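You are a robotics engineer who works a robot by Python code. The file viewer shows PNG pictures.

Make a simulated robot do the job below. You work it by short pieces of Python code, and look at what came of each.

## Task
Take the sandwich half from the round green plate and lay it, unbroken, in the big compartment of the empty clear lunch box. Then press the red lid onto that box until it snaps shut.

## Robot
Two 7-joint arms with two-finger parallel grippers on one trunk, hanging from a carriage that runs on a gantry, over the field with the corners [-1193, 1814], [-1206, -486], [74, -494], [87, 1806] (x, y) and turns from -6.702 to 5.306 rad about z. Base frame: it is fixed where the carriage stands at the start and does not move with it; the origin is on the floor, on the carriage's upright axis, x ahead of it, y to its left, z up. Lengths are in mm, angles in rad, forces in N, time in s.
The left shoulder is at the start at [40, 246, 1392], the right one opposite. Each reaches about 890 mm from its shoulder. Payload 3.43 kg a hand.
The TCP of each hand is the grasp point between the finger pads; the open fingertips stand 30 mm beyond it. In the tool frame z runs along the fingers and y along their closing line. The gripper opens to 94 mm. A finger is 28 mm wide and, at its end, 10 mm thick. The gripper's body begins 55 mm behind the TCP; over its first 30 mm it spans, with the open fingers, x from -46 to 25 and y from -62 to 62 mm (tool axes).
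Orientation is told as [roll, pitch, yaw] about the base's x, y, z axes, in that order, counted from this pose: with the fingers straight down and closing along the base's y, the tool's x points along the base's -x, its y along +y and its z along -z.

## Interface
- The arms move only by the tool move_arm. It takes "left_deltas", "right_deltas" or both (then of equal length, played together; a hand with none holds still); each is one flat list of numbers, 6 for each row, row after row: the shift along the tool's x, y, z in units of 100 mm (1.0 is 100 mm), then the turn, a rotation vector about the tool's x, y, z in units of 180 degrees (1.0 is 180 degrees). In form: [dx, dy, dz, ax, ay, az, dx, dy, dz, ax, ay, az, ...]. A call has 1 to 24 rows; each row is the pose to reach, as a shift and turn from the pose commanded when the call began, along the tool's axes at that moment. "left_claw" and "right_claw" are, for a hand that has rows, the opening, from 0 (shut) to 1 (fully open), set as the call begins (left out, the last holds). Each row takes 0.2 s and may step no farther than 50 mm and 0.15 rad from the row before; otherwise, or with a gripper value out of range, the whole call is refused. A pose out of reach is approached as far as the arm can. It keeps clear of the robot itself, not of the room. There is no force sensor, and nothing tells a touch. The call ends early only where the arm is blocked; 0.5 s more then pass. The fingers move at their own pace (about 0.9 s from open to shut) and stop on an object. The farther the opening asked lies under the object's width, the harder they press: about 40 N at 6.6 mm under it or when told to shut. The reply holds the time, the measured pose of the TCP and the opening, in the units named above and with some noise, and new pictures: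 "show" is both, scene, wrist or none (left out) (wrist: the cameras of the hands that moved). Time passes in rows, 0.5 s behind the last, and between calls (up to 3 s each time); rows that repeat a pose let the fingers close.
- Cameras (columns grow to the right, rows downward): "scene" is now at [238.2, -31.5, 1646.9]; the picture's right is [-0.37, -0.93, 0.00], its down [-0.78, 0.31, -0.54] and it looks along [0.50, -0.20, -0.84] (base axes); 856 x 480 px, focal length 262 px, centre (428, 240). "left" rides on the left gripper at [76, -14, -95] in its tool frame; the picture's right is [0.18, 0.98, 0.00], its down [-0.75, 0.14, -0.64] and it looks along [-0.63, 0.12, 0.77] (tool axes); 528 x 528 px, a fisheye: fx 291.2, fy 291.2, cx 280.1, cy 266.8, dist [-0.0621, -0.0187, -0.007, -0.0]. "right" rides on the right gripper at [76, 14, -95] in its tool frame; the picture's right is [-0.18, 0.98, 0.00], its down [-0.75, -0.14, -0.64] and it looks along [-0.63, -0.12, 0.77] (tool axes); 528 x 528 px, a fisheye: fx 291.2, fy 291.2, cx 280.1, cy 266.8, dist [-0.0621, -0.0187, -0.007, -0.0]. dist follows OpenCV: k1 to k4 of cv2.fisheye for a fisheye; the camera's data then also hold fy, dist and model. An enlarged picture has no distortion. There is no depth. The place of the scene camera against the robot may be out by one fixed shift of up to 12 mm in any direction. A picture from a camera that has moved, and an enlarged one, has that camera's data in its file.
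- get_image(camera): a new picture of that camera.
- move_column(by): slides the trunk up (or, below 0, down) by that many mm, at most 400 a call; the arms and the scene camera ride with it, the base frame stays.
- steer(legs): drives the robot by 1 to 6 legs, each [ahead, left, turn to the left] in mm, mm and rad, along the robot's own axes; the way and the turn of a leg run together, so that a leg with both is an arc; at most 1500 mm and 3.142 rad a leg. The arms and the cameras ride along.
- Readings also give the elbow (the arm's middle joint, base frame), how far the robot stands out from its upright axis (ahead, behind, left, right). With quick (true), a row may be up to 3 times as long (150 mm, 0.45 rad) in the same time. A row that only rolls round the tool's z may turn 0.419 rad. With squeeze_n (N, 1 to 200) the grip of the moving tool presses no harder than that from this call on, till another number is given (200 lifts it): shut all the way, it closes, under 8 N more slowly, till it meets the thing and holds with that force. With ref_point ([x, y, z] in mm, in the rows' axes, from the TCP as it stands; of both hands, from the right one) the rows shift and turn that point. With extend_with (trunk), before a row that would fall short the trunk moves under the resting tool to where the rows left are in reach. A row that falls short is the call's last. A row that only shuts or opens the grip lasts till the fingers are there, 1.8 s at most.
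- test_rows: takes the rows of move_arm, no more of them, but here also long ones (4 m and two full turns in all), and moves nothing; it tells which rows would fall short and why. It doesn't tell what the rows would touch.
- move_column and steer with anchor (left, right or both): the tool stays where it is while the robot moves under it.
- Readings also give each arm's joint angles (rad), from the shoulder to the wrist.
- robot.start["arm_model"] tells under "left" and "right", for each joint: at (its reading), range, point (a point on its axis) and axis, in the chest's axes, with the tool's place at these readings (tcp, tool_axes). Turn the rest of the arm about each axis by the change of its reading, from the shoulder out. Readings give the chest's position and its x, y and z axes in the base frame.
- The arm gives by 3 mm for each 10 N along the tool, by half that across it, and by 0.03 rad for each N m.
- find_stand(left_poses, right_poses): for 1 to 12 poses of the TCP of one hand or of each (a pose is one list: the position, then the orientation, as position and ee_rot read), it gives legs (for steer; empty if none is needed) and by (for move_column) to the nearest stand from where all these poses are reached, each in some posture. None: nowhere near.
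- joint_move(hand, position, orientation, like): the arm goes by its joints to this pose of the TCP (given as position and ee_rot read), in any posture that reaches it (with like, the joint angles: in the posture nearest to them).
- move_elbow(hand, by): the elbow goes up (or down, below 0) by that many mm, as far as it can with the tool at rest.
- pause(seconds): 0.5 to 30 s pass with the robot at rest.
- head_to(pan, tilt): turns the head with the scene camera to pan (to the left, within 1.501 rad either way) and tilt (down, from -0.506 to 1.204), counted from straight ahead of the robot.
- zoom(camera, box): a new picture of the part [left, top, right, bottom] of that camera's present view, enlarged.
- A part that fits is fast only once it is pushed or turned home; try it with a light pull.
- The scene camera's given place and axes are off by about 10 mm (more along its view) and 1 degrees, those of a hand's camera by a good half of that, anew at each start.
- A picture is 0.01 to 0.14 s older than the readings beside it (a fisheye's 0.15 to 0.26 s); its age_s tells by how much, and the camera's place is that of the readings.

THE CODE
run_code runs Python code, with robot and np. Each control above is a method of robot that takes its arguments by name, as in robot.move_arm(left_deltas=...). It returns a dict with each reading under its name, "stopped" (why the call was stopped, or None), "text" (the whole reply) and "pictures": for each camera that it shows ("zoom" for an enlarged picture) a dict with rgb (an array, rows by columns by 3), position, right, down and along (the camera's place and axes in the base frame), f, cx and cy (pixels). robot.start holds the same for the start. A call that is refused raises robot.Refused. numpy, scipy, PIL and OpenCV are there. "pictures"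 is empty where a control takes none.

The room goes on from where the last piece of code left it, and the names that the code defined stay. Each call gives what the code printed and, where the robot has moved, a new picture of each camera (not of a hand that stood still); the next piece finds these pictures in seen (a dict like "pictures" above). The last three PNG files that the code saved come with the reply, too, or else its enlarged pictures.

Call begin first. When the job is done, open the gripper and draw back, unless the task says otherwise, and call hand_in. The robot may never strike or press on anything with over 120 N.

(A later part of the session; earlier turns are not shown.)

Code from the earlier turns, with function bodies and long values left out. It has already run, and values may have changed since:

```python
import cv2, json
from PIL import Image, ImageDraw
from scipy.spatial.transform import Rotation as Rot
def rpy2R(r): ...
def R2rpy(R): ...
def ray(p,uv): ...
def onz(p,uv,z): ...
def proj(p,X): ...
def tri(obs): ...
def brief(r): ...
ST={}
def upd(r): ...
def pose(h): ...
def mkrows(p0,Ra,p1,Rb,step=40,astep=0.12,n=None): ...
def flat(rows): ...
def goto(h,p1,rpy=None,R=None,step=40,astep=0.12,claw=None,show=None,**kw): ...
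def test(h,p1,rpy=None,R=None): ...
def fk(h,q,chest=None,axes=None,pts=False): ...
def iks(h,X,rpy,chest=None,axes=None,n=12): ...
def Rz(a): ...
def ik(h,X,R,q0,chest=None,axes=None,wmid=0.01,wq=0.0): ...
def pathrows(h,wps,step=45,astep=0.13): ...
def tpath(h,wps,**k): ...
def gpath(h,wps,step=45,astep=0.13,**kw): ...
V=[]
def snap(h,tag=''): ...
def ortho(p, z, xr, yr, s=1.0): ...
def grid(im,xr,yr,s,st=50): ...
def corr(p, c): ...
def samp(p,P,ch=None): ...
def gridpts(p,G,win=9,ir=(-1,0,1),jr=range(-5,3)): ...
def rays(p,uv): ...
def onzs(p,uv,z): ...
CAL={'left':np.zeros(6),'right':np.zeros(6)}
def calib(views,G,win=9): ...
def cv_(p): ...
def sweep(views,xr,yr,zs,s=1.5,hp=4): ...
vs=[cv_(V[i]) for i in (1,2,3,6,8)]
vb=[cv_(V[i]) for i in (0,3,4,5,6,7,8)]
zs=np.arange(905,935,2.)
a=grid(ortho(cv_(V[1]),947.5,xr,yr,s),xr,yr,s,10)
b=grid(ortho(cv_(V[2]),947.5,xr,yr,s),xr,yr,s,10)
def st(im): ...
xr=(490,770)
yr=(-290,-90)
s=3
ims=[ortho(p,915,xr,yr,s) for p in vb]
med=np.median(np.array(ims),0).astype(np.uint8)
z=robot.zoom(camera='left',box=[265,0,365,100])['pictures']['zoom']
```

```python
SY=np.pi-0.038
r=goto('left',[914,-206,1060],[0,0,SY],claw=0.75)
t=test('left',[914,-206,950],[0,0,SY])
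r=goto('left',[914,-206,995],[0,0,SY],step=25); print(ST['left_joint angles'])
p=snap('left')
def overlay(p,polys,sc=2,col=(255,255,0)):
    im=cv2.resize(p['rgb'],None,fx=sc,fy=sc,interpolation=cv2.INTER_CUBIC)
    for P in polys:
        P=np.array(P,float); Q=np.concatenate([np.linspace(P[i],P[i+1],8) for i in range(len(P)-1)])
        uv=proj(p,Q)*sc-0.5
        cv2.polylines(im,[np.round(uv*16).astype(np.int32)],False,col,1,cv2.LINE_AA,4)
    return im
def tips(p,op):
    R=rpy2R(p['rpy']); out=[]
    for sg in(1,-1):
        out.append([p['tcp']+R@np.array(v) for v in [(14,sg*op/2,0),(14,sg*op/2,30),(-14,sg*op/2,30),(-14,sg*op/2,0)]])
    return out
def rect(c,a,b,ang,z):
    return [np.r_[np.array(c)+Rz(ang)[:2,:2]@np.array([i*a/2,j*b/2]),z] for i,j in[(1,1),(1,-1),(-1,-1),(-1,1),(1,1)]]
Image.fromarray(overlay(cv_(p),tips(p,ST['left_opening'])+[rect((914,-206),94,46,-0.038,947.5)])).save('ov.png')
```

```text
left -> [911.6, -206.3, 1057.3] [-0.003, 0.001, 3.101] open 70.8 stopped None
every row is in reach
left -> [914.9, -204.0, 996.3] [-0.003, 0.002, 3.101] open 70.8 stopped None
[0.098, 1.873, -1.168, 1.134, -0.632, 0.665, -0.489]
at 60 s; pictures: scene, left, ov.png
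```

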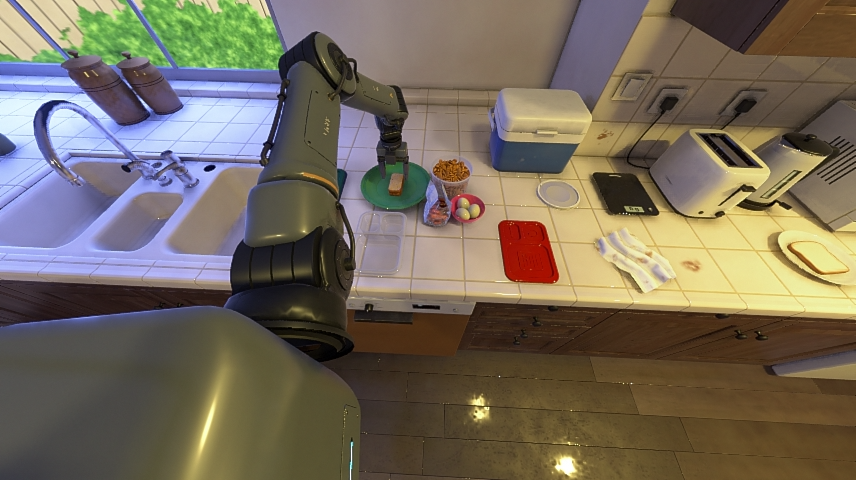

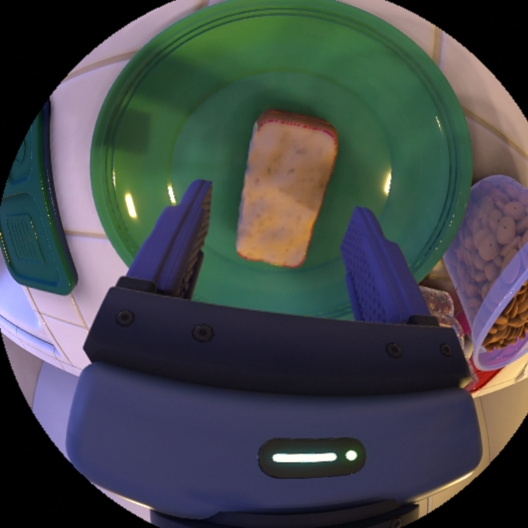

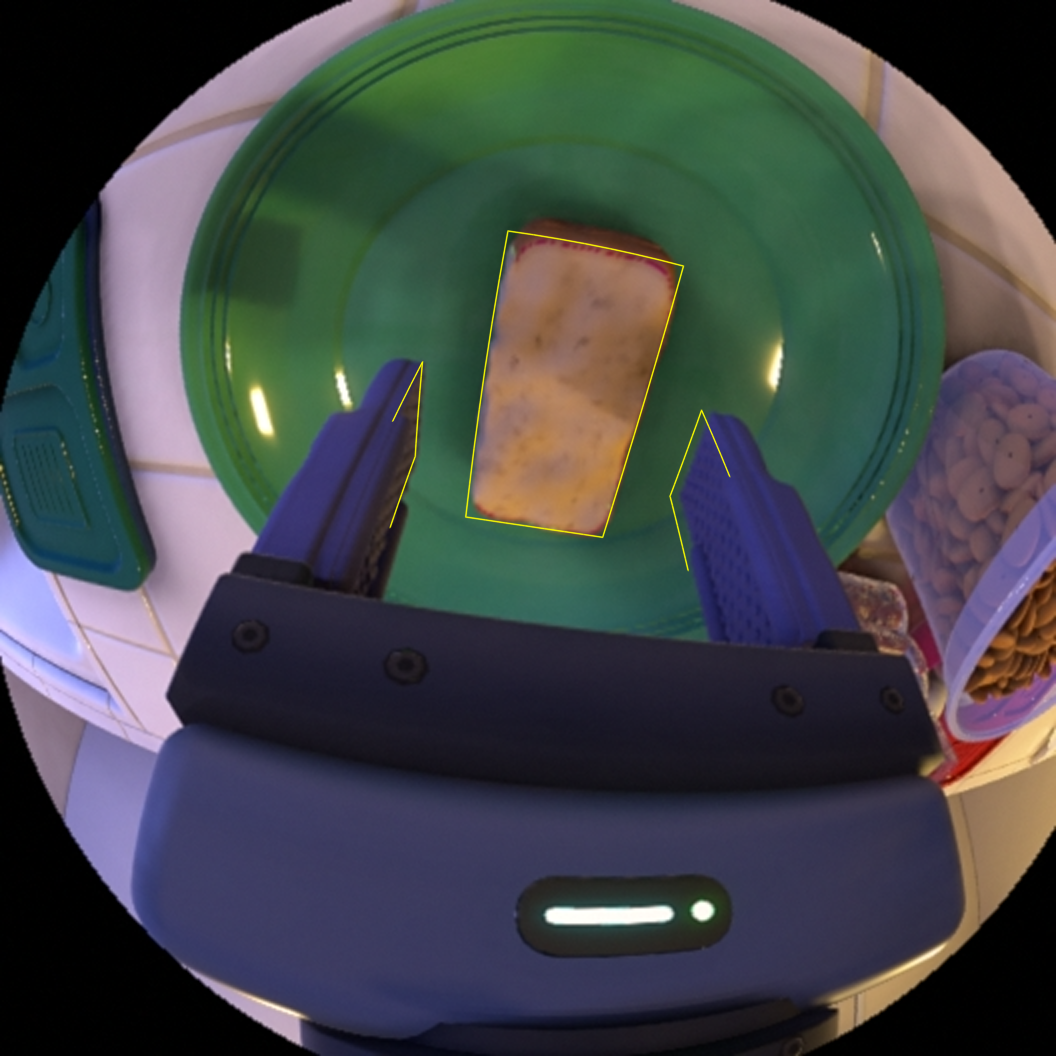

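```python
g=robot.get_image(camera='left'); print(g.keys())
def avg(h,n=4):
    P=[];Q=[];O=[]
    for i in range(n):
        r=upd(robot.pause(seconds=0.5)); P.append(r[h+'_position']); Q.append(rpy2R(r[h+'_ee_rot'])); O.append(r[h+'_opening'])
    ST[h+'_position']=list(np.mean(P,0)); ST[h+'_ee_rot']=list(R2rpy(Rot.from_matrix(np.array(Q)).mean().as_matrix())); ST[h+'_opening']=float(np.mean(O))
    print(h,'avg',np.round(ST[h+'_position'],1),np.round(ST[h+'_ee_rot'],4),'sd',np.round(np.std(P,0),1),'open %.1f'%ST[h+'_opening'])
avg('left',5)
r=goto('left',[914,-205.5,965],[0,0,SY],step=15); avg('left')
r=goto('left',[914,-205.5,951.5],[0,0,SY],step=7); avg('left')
z=robot.zoom(camera='scene',box=[360,150,430,210])
```

```text
dict_keys(['stopped', 'text', 'taken', 'pictures'])
left avg [ 914.8 -204.   996.6] [-0.003  0.002  3.101] sd [0. 0. 0.] open 70.8
left -> [914.3, -207.2, 964.8] [-0.002, -0.004, 3.11] open 70.8 stopped None
left avg [ 914.2 -207.2  964.9] [-0.002 -0.004  3.11 ] sd [0. 0. 0.] open 70.8
left -> [913.6, -204.1, 951.0] [0.002, 0.0, 3.101] open 70.8 stopped None
left avg [ 913.5 -204.   950.9] [0.002 0.    3.101] sd [0. 0. 0.] open 70.8
at 68 s; pictures: scene, left, 104_zoom.png
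```

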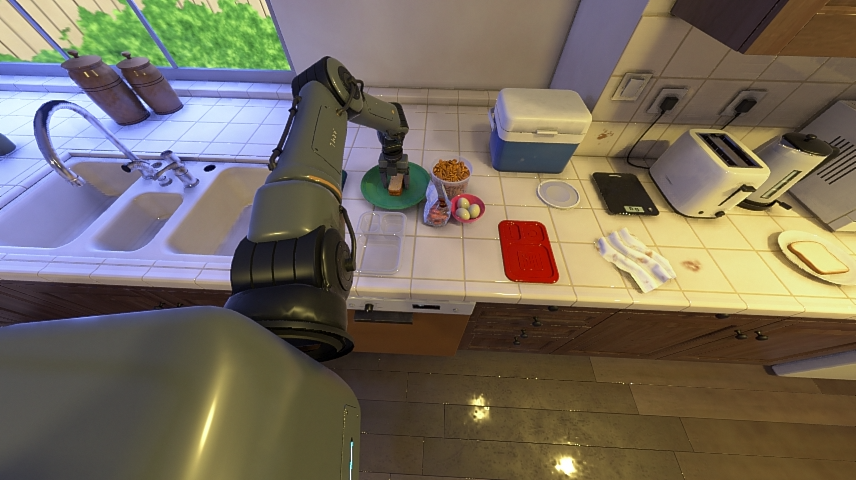

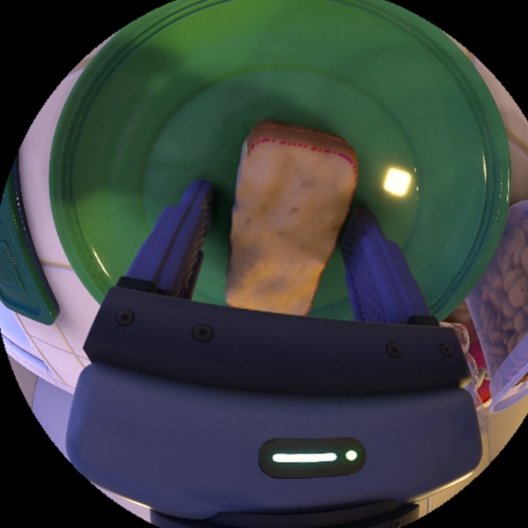

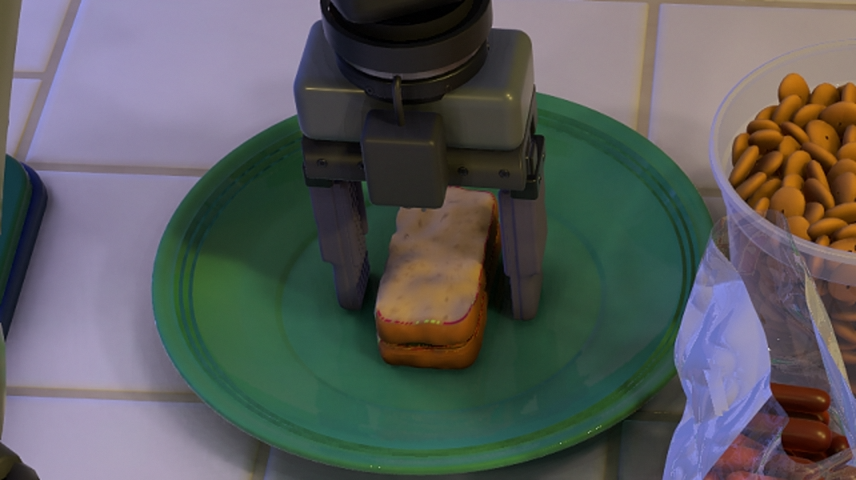

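```python
r=upd(robot.move_arm(left_deltas=[0,0,0,0,0,0]*10,left_claw=0,squeeze_n=4)); brief(r)
r=upd(robot.pause(seconds=1.0)); print(r['left_opening'])
z=robot.zoom(camera='scene',box=[360,150,430,210])
```

```text
stopped None
time_s 74.0
left_position [913.5, -204.0, 950.9]
left_ee_rot [0.002, 0.0, 3.101]
left_opening 28.6
right_position [-248.5, -582.1, 1181.0]
right_ee_rot [0.0, 0.0, -1.416]
right_opening 94.1
left_joint angles [0.07, 1.768, -1.155, 1.063, -0.602, 0.635, -0.49]
right_joint angles [-0.162, 2.1, 0.3, 2.318, -1.272, 0.447, 2.51]
left_elbow [654.0, -149.5, 1369.9]
right_elbow [-443.6, -368.9, 1505.3]
robot x, y, heading [67.0, -190.7, -1.417]
chest position [70.4, -190.8, 1331.8]
28.5
at 75 s; pictures: scene, left, 108_zoom.png
```

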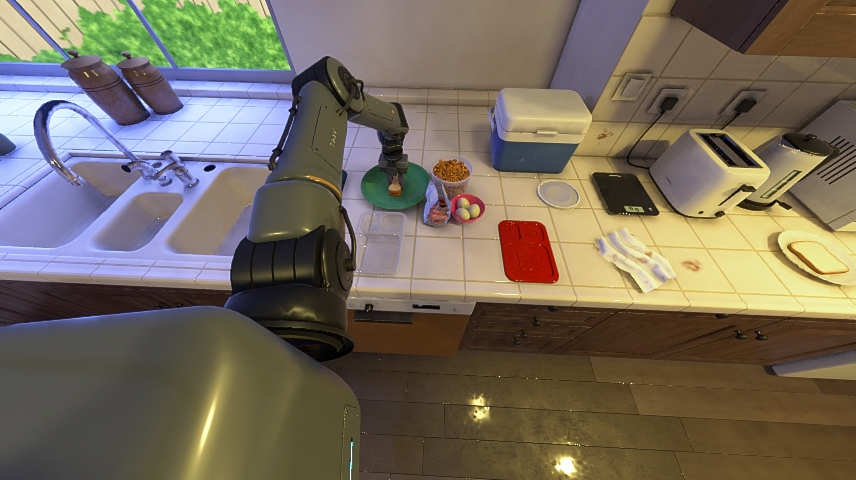

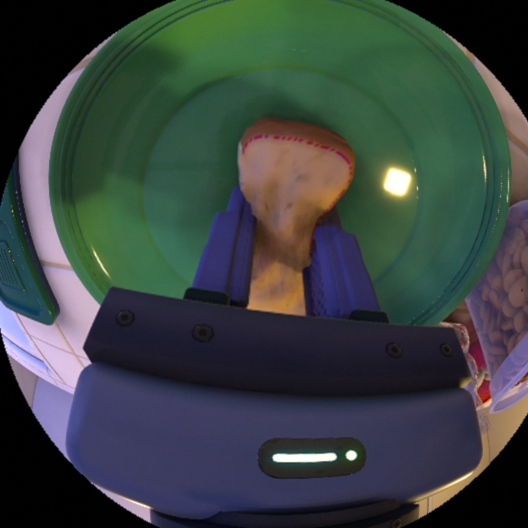

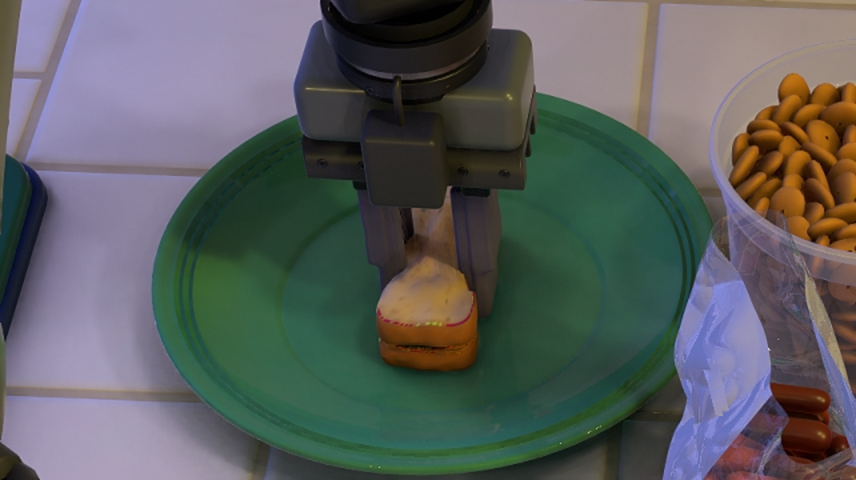

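```python
r=upd(robot.move_arm(left_deltas=[0,0,0,0,0,0]*4,left_claw=36/94)); print(r['left_opening'])
r=upd(robot.pause(seconds=0.5)); print(r['left_opening'])
z=robot.zoom(camera='scene',box=[360,150,430,210])
z=robot.zoom(camera='left',box=[180,100,400,320])
```

```text
35.8
35.8
at 77 s; pictures: scene, left, 112_zoom.png, 113_zoom.png
```

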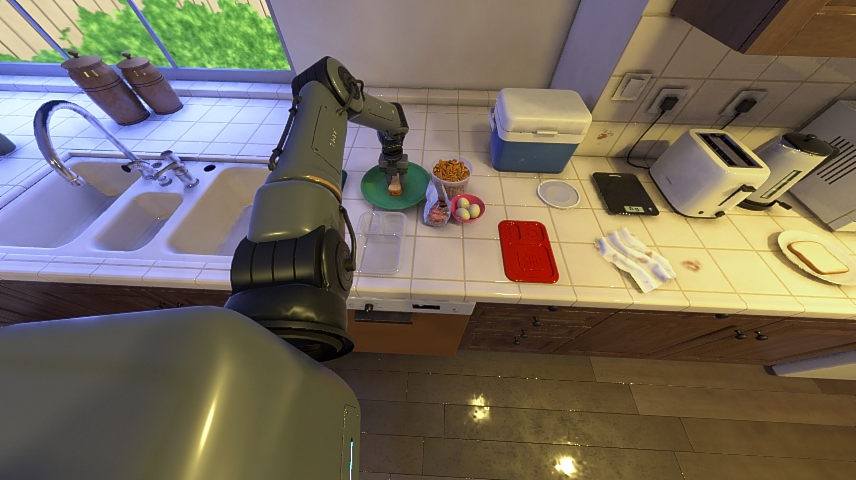

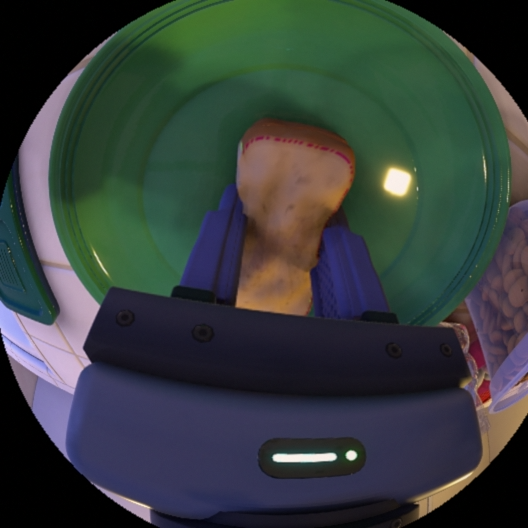

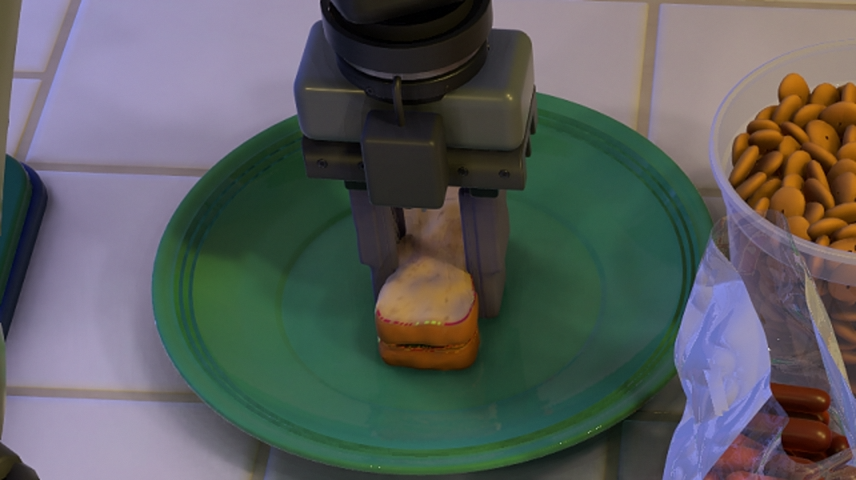

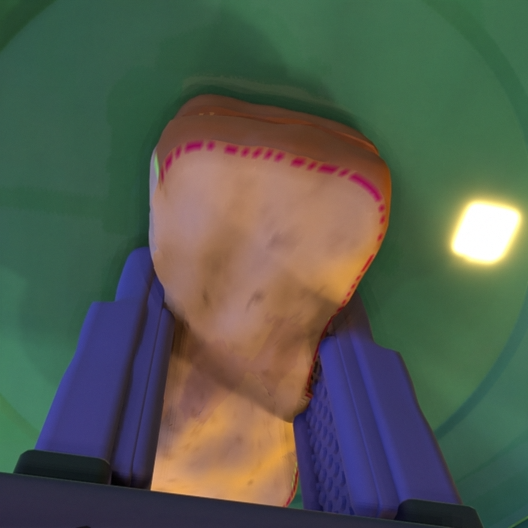

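```python
CMD={}
def setcmd(h,p=None,R=None,n=1):
    pm,Rm=pose(h); CMD[h]=[pm if p is None else np.array(p,float),Rm if R is None else R,n]
def pose_cmd(h): return CMD[h][0],CMD[h][1]
def rows_from(p0,Ra,wps,step,astep):
    rows=[]; pp,Rp=p0,Ra
    for p1,Rb in wps:
        p1=np.array(p1,float); Rb=Rp if Rb is None else (rpy2R(Rb) if np.ndim(Rb)==1 else Rb)
        rv=Rot.from_matrix(Rp.T@Rb).as_rotvec()
        n=int(max(1,np.ceil(np.linalg.norm(p1-pp)/step),np.ceil(np.linalg.norm(rv)/astep)))
        for i in range(1,n+1):
            p=pp+(p1-pp)*i/n; R=Rp@Rot.from_rotvec(rv*i/n).as_matrix()
            rows.append(list(Ra.T@(p-p0)/100)+list(Rot.from_matrix(Ra.T@R).as_rotvec()/np.pi))
        pp,Rp=p1,Rb
    return rows,pp,Rp
def mv(h,p1,R=None,step=40,astep=0.12,claw=None,free=True,via=(),hold=0,check=False,**kw):
    p0,Ra=pose_cmd(h)
    rows,pe,Re=rows_from(p0,Ra,list(via)+[(p1,R)],step,astep); rows+= [rows[-1]]*hold
    if check:
        t=robot.test_rows(**{h+'_deltas':flat(rows)})
        if 'every row is in reach' not in t['text']: print(t['text']); raise RuntimeError('reach')
    a={h+'_deltas':flat(rows)}
    if claw is not None: a[h+'_claw']=claw
    r=upd(robot.move_arm(**a,**kw))
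    pm,Rm=pose(h); dp=pm-pe; dr=Rot.from_matrix(Rm@Re.T).as_rotvec()
    n=CMD[h][2]
    if r['stopped']: print('STOPPED',r['stopped']); setcmd(h)
    elif free:
        g=1/min(n+1,5); CMD[h]=[pe+g*dp,Rot.from_rotvec(g*dr).as_matrix()@Re,n+1]
    else: CMD[h]=[pe,Re,n]
    print(h,'at',r[h+'_position'],r[h+'_ee_rot'],'open',r[h+'_opening'],'| meas-cmd',np.round(dp,1),np.round(dr,3))
    return r
setcmd('left',[913.8,-205.3,951.2],rpy2R([0,0,3.103]),2)
r=mv('left',[914,-205.5,967],step=4)
z=robot.zoom(camera='scene',box=[360,150,430,210])
```

```text
left at [914.5, -205.0, 965.4] [0.002, 0.0, 3.101] open 35.9 | meas-cmd [ 0.5  0.5 -1.6] [-0.002  0.    -0.002]
at 78 s; pictures: scene, left, 116_zoom.png
```

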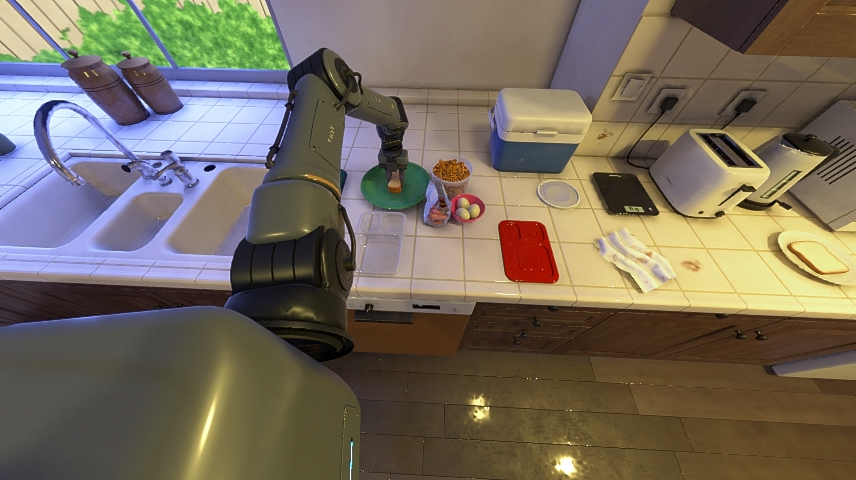

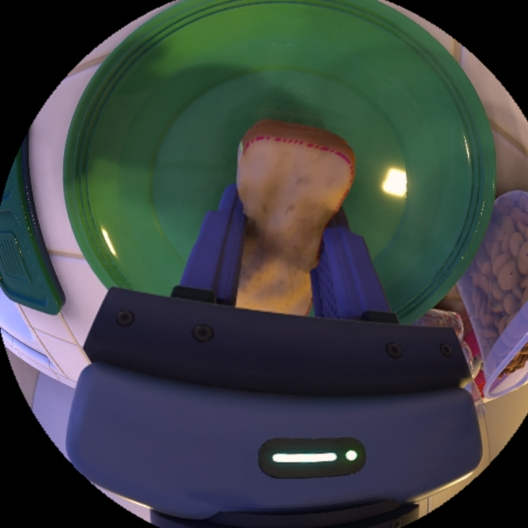

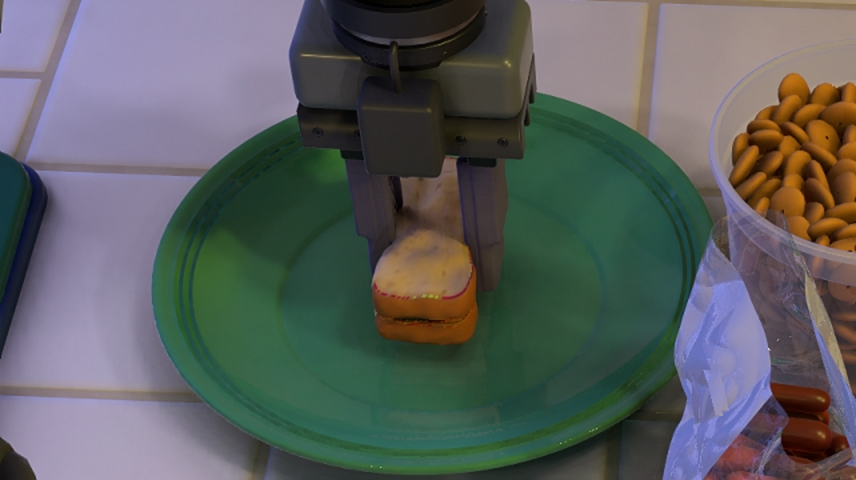

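```python
BY=1.5*np.pi-0.005
r=mv('left',[900,-205,1020],step=12,check=True)
r=mv('left',[593.5,-186.5,1015],[0,0,BY],step=18,astep=0.09,check=True); print(ST['left_joint angles'])
p=snap('left')
Image.fromarray(overlay(cv_(p),[rect((635,-187),232,155,-0.005,961),rect((593.5,-186.5),107,115,-0.005,915)])).save('ov.png')
```

```text
left at [900.2, -205.9, 1020.5] [0.002, 0.0, 3.101] open 35.9 | meas-cmd [ 0.2 -0.9  0.5] [-0.001  0.    -0.001]
left at [592.1, -186.7, 1015.5] [0.0, -0.003, -1.578] open 35.9 | meas-cmd [-1.4 -0.2  0.5] [-0.003  0.    -0.002]
[0.724, 2.379, -1.599, 2.423, -0.705, -0.045, 1.426]
at 84 s; pictures: scene, left, ov.png
```

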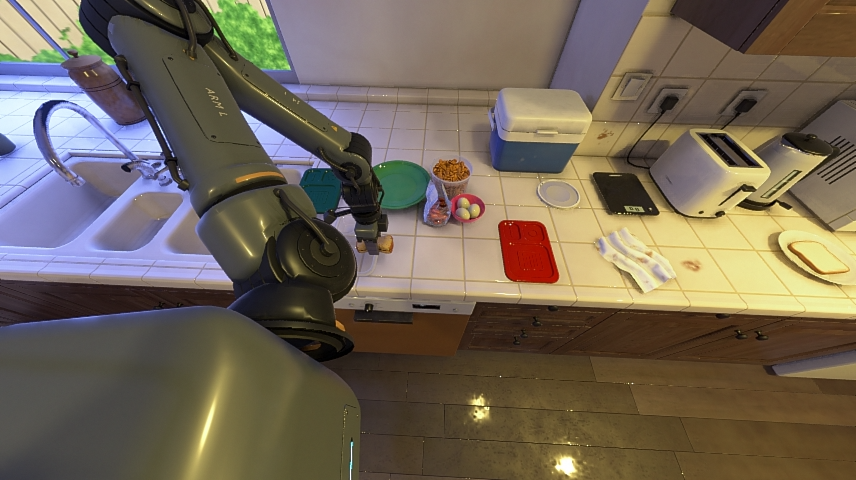

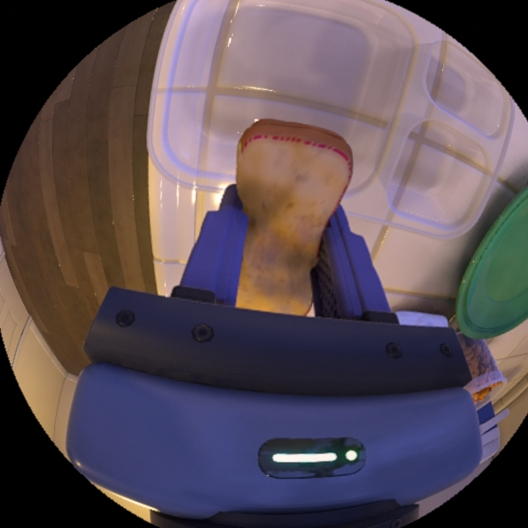

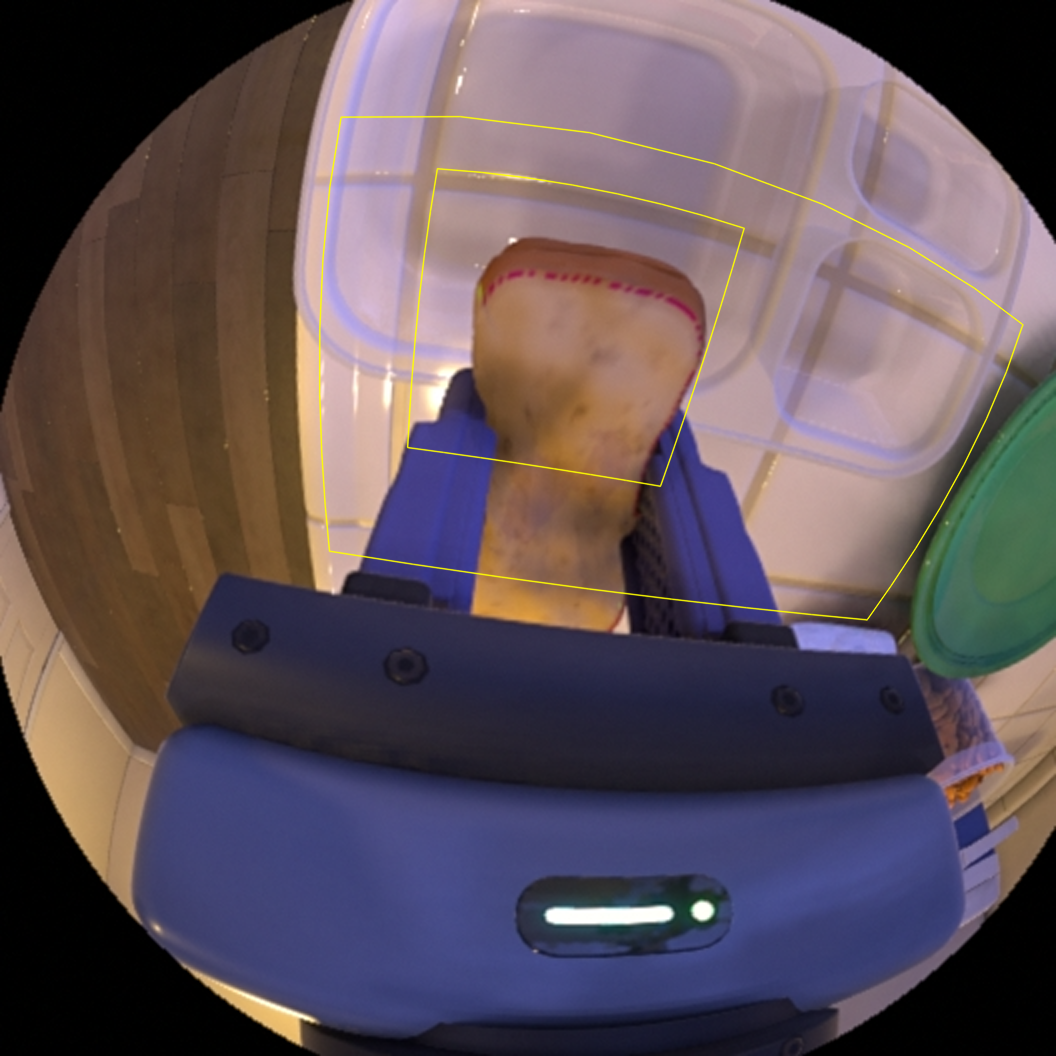

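```python
brief(ST)
z=robot.zoom(camera='scene',box=[320,190,430,290])['pictures']['zoom']; Image.fromarray(z['rgb']).save('z1.png')
xr=(470,800); yr=(-330,30); s=2
p=V[-1]
Image.fromarray(np.hstack([grid(ortho(cv_(p),961,xr,yr,s),xr,yr,s,20),grid(ortho(cv_(p),913,xr,yr,s),xr,yr,s,20)])).save('box.png')
import os; print(sorted(os.listdir('.'))[-30:])
```

```text
stopped None
time_s 84.5
left_position [592.2, -186.5, 1015.5]
left_ee_rot [-0.001, 0.0, -1.579]
left_opening 35.9
right_position [-248.6, -582.1, 1181.0]
right_ee_rot [0.0, 0.0, -1.416]
right_opening 94.1
left_joint angles [0.724, 2.381, -1.599, 2.423, -0.707, -0.044, 1.424]
right_joint angles [-0.161, 2.1, 0.3, 2.318, -1.272, 0.449, 2.51]
left_elbow [547.9, -5.5, 1498.8]
right_elbow [-443.7, -368.6, 1504.7]
robot x, y, heading [67.0, -190.7, -1.417]
chest position [69.7, -191.6, 1332.8]
['.link', '.mark', '.new', '.shown', 'box.png', 'look_left.png', 'look_right.png', 'now.json', 'ov.png', 'pics', 'printed.txt', 'sand.png', 'views.png', 'z1.png', 'z2.png']
at 84 s; pictures: z1.png, box.png
```

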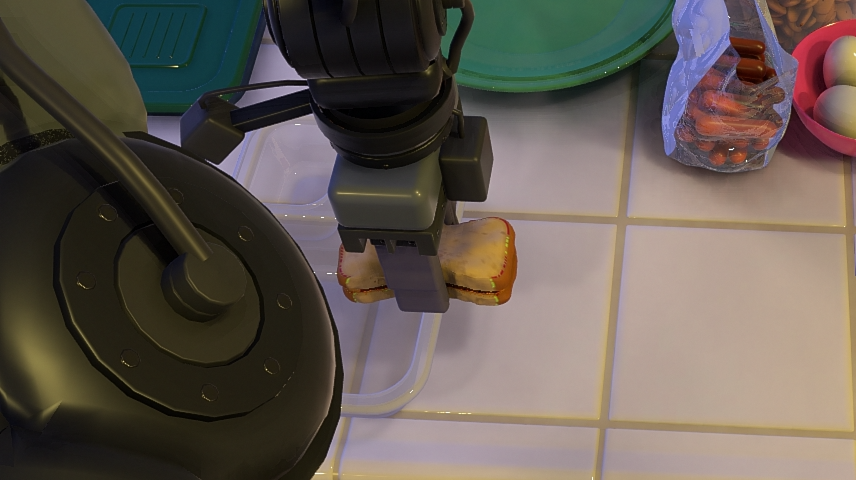

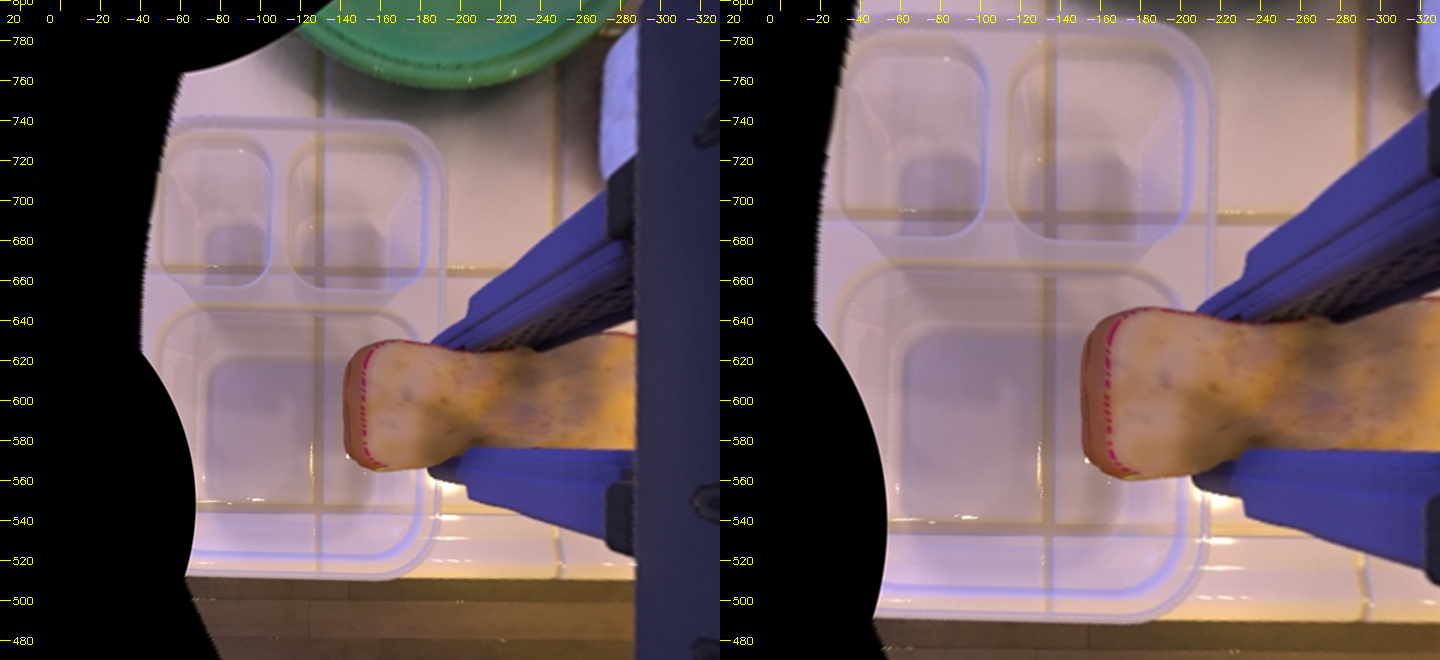

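```python
BY=1.5*np.pi-0.015
r=mv('left',[584.5,-114,1015],[0,0,BY],step=15,check=True); print(ST['left_joint angles'])
p=snap('left')
def rrect(c,a,b,rad,ang,z,n=6):
    P=[]
    for k,(i,j) in enumerate([(1,1),(-1,1),(-1,-1),(1,-1)]):
        for t in np.linspace(k*np.pi/2,(k+1)*np.pi/2,n):
            P.append([i*(a/2-rad)+rad*np.cos(t),j*(b/2-rad)+rad*np.sin(t)])
    P.append(P[0]); P=np.array(P)@Rz(ang)[:2,:2].T+np.array(c)
    return np.c_[P,np.full(len(P),z)]
def boxpolys(c,ang,z=961):
    c=np.array(c,float); L=lambda v:c+Rz(ang)[:2,:2]@np.array(v)
    return [rrect(c,232,155,32,ang,z),rrect(L([-42.5,0]),125,135,25,ang,z),rrect(L([67,38.5]),75,58,20,ang,z),rrect(L([67,-33]),75,70,22,ang,z),rrect(L([-42,0]),107,115,18,ang,z-46)]
Image.fromarray(overlay(cv_(p),boxpolys((626,-114.8),-0.015))).save('ov.png')
```

```text
left at [584.4, -113.2, 1016.1] [0.001, -0.001, -1.587] open 35.9 | meas-cmd [-0.1  0.8  1.1] [-0.001 -0.001 -0.001]
[0.735, 2.546, -1.827, 2.421, -0.571, -0.023, 1.164]
at 86 s; pictures: scene, left, ov.png
```

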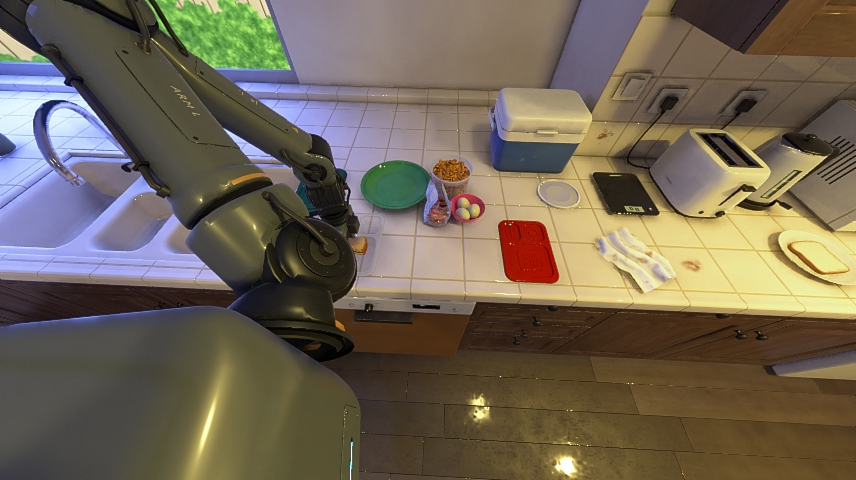

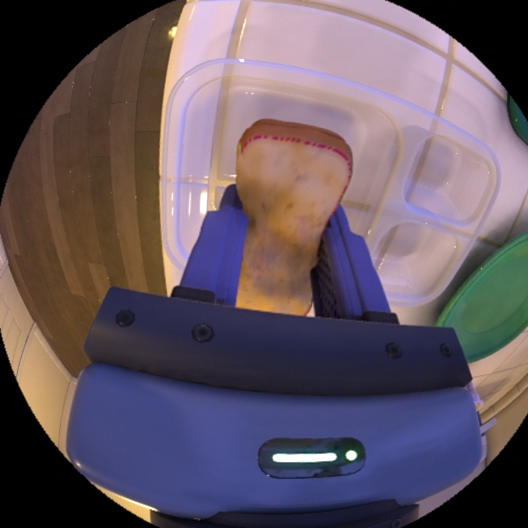

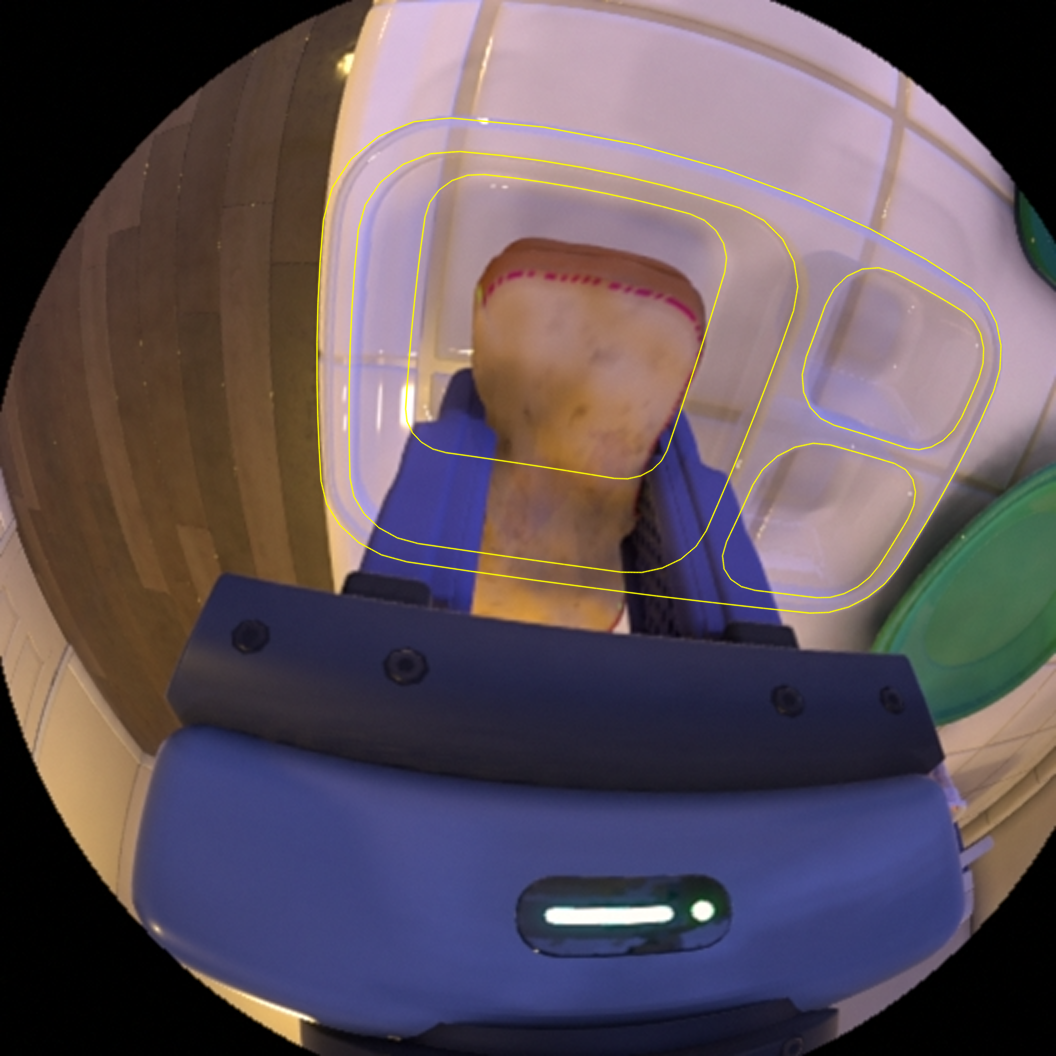

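```python
r=mv('left',[584.5,-114,975],step=10,check=True)
p=snap('left'); a=overlay(cv_(p),boxpolys((626,-114.8),-0.015),sc=1.5)
r=mv('left',[584.5,-114,949.5],step=5,check=True); print(ST['left_joint angles'])
p=snap('left'); b=overlay(cv_(p),boxpolys((626,-114.8),-0.015),sc=1.5)
Image.fromarray(np.hstack([a,b])).save('ov.png')
z=robot.zoom(camera='scene',box=[320,210,410,290])['pictures']['zoom']; Image.fromarray(z['rgb']).save('z1.png')
```

```text
left at [583.7, -115.2, 976.0] [-0.001, -0.001, -1.587] open 35.9 | meas-cmd [-0.8 -1.2  1. ] [-0.001  0.001 -0.001]
left at [584.5, -113.8, 948.8] [0.001, -0.001, -1.587] open 35.9 | meas-cmd [ 0.   0.2 -0.7] [-0.001 -0.001 -0.001]
[0.831, 2.351, -2.021, 2.314, -0.48, -0.159, 1.133]
at 90 s; pictures: scene, left, ov.png, z1.png
```

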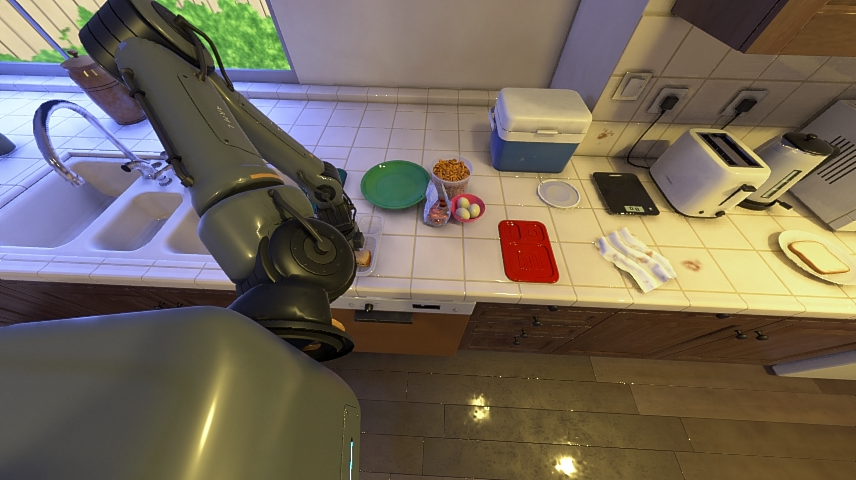

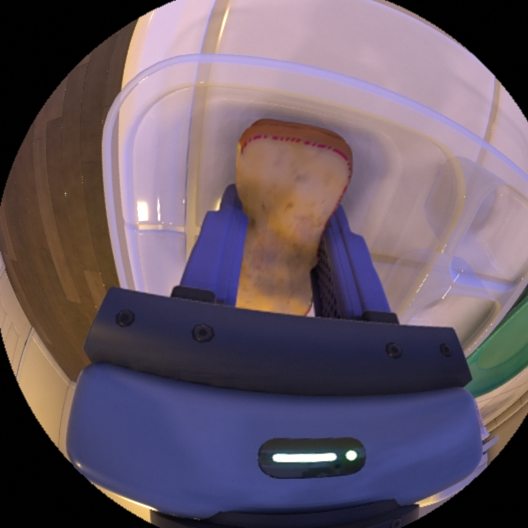

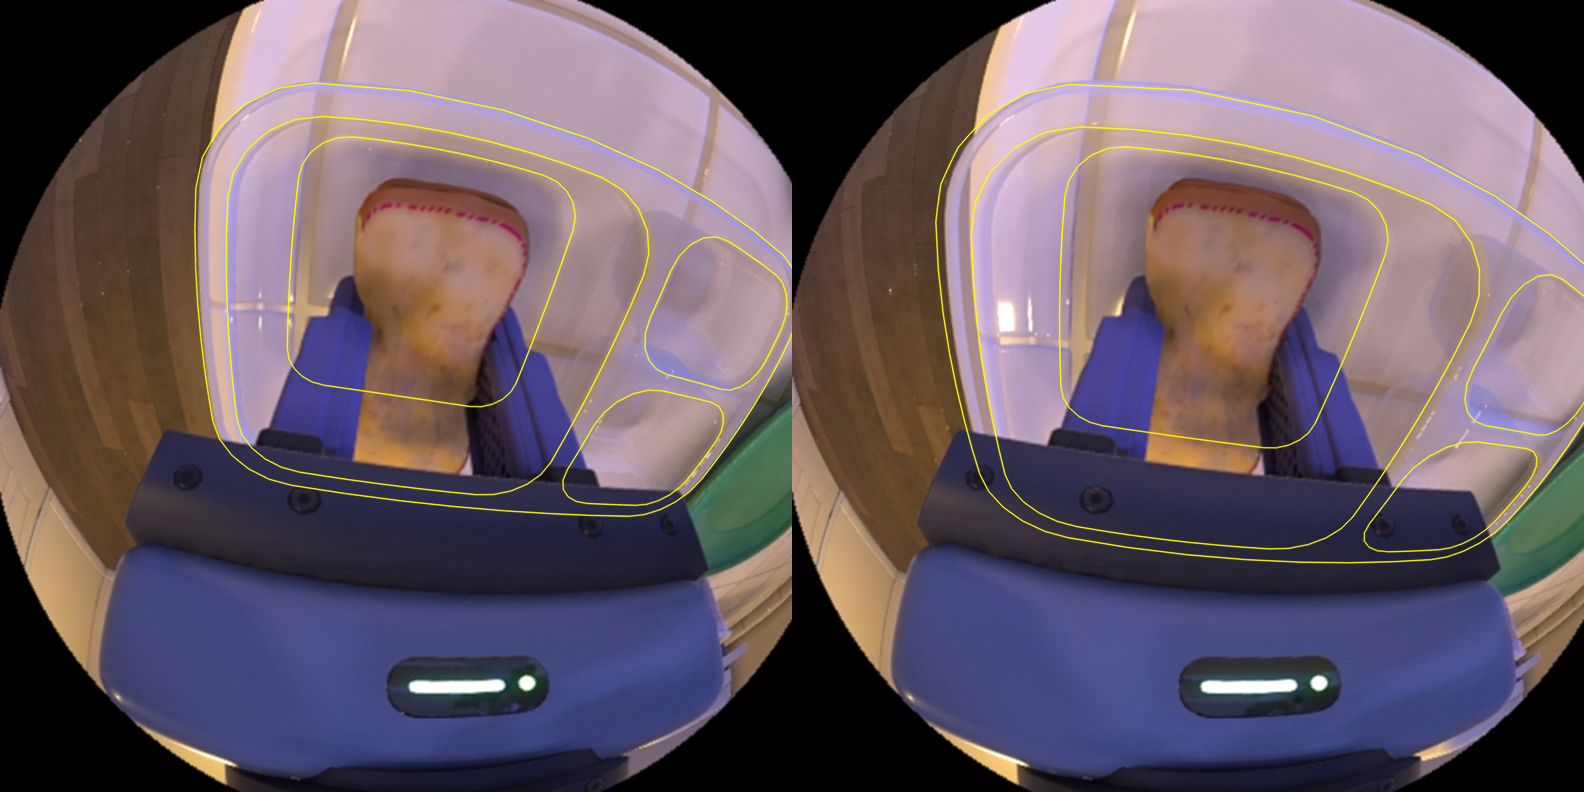

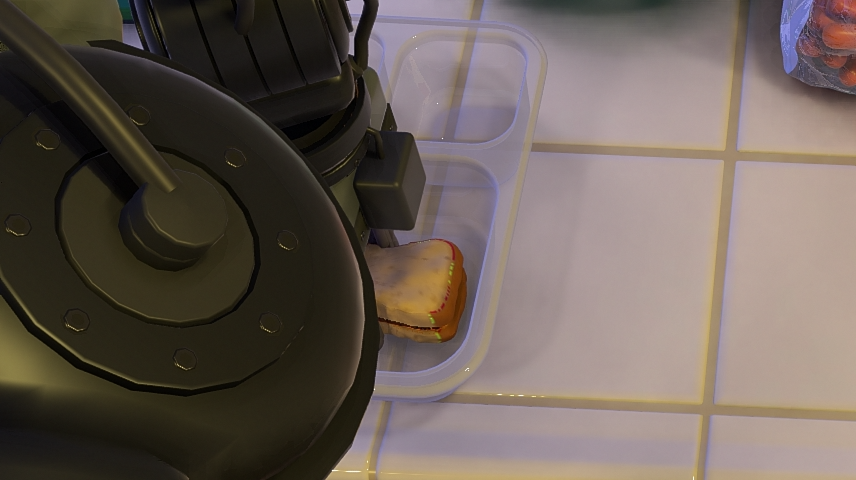

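```python
r=mv('left',[584.5,-114,947.5],step=1,free=False)
r=mv('left',[584.5,-114,947.5],claw=60/94,hold=4,free=False)
a=robot.get_image(camera='left')['pictures']['left']['rgb']
r=mv('left',[584.5,-114,1010],step=10,check=True)
p=snap('left'); b=overlay(cv_(p),boxpolys((626,-114.8),-0.015),sc=1)
Image.fromarray(np.hstack([a,b])).save('ov.png')
z=robot.zoom(camera='left',box=[160,60,420,320])['pictures']['zoom']; Image.fromarray(z['rgb']).save('z1.png')
```

```text
left at [585.6, -113.7, 948.1] [0.001, 0.001, -1.587] open 35.9 | meas-cmd [1.1 0.3 0.6] [ 0.001 -0.001 -0.001]
left at [585.6, -113.7, 948.0] [0.001, 0.001, -1.587] open 60.0 | meas-cmd [1.1 0.3 0.5] [ 0.001 -0.001 -0.001]
left at [584.9, -114.8, 1009.4] [0.001, 0.001, -1.587] open 60.0 | meas-cmd [ 0.4 -0.8 -0.6] [ 0.001 -0.001 -0.001]
at 95 s; pictures: scene, left, ov.png, z1.png
```

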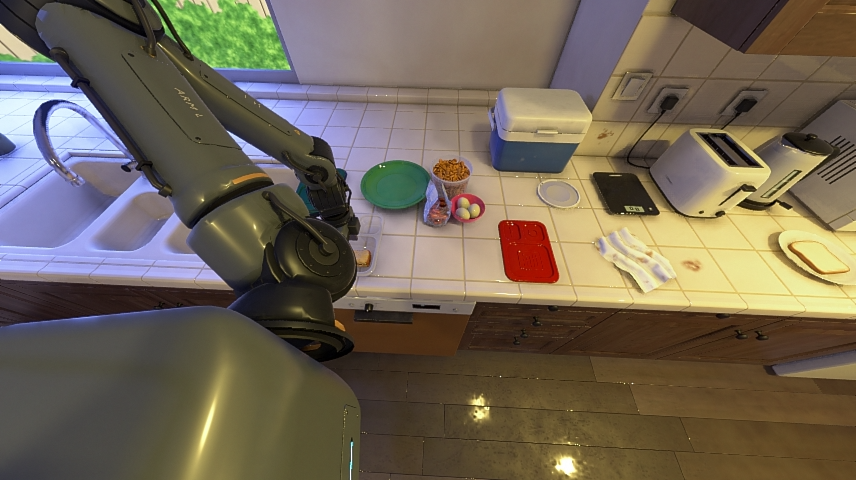

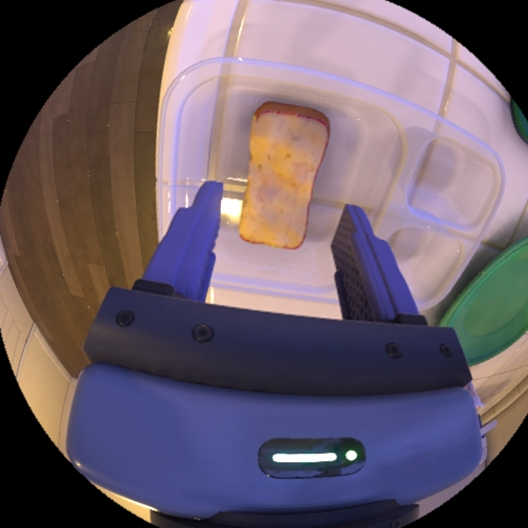

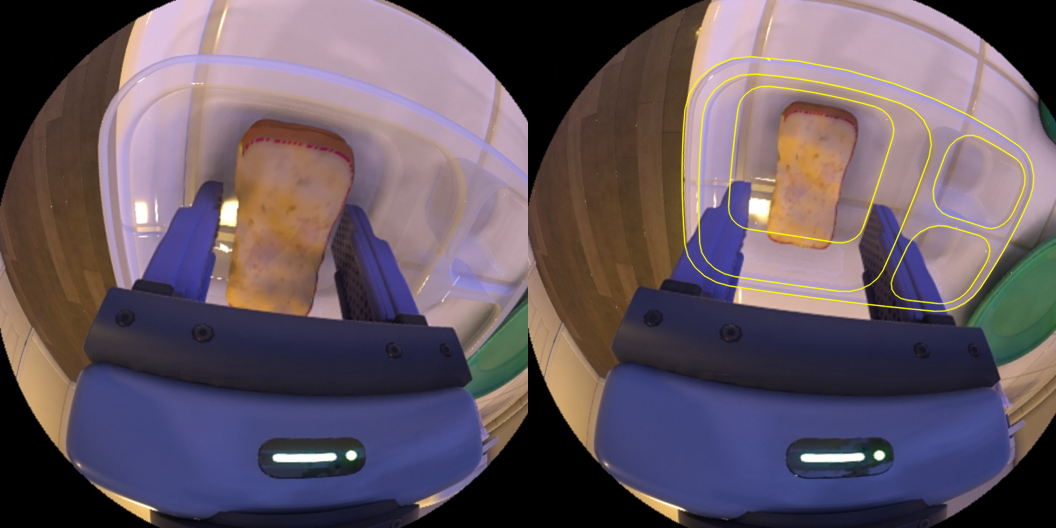

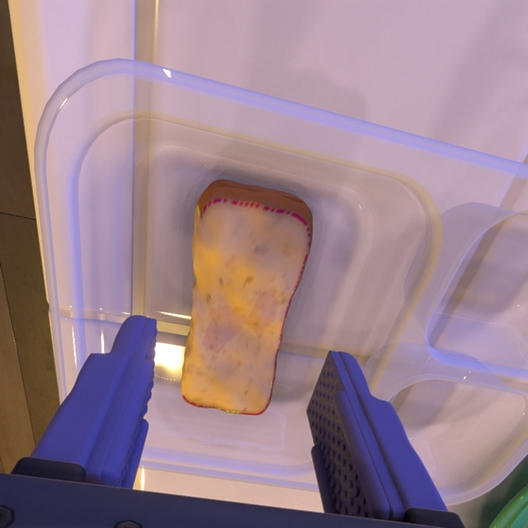

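```python
r=mv('left',[700,-230,1090],[0,0,np.pi+0.3],via=[([640,-150,1050],None)],step=30,claw=1.0,check=True); print(ST['left_joint angles'])
def drive(dx,dy,dh=0):
    hd=ST['robot x, y, heading'][2]; v=Rz(hd).T@np.array([dx,dy,0])
    legs=[[float(v[0]),float(v[1]),0]]+([[0,0,dh]] if dh else [])
    r=upd(robot.steer(legs=legs)); print('robot',r['robot x, y, heading'],'stopped',r['stopped'],r['left_position'],r['left_ee_rot'])
    setcmd('left'); setcmd('right'); return r
r=drive(0,-285)
r=mv('left',[700,-630,1040],[0,0,np.pi],step=30,check=True); print(ST['left_joint angles'])
n0=len(V); p=snap('left','lid')
z=robot.zoom(camera='left',box=[130,40,430,340])
```

```text
left at [700.2, -230.0, 1090.5] [-0.003, 0.003, -2.848] open 93.8 | meas-cmd [0.2 0.  0.5] [ 0.004 -0.002 -0.006]
[0.449, 2.417, -1.234, 2.143, -0.705, 0.344, 0.178]
robot [66.1, -473.6, -1.425] stopped None [698.4, -515.1, 1089.0] [-0.003, 0.003, -2.85]
left at [701.9, -630.5, 1040.5] [0.001, -0.001, -3.136] open 93.8 | meas-cmd [ 1.9 -0.5  0.5] [-0.001  0.001  0.006]
[0.23, 2.112, -0.881, 1.986, -0.819, 0.26, 0.07]
at 103 s; pictures: scene, right, left, 157_zoom.png
```

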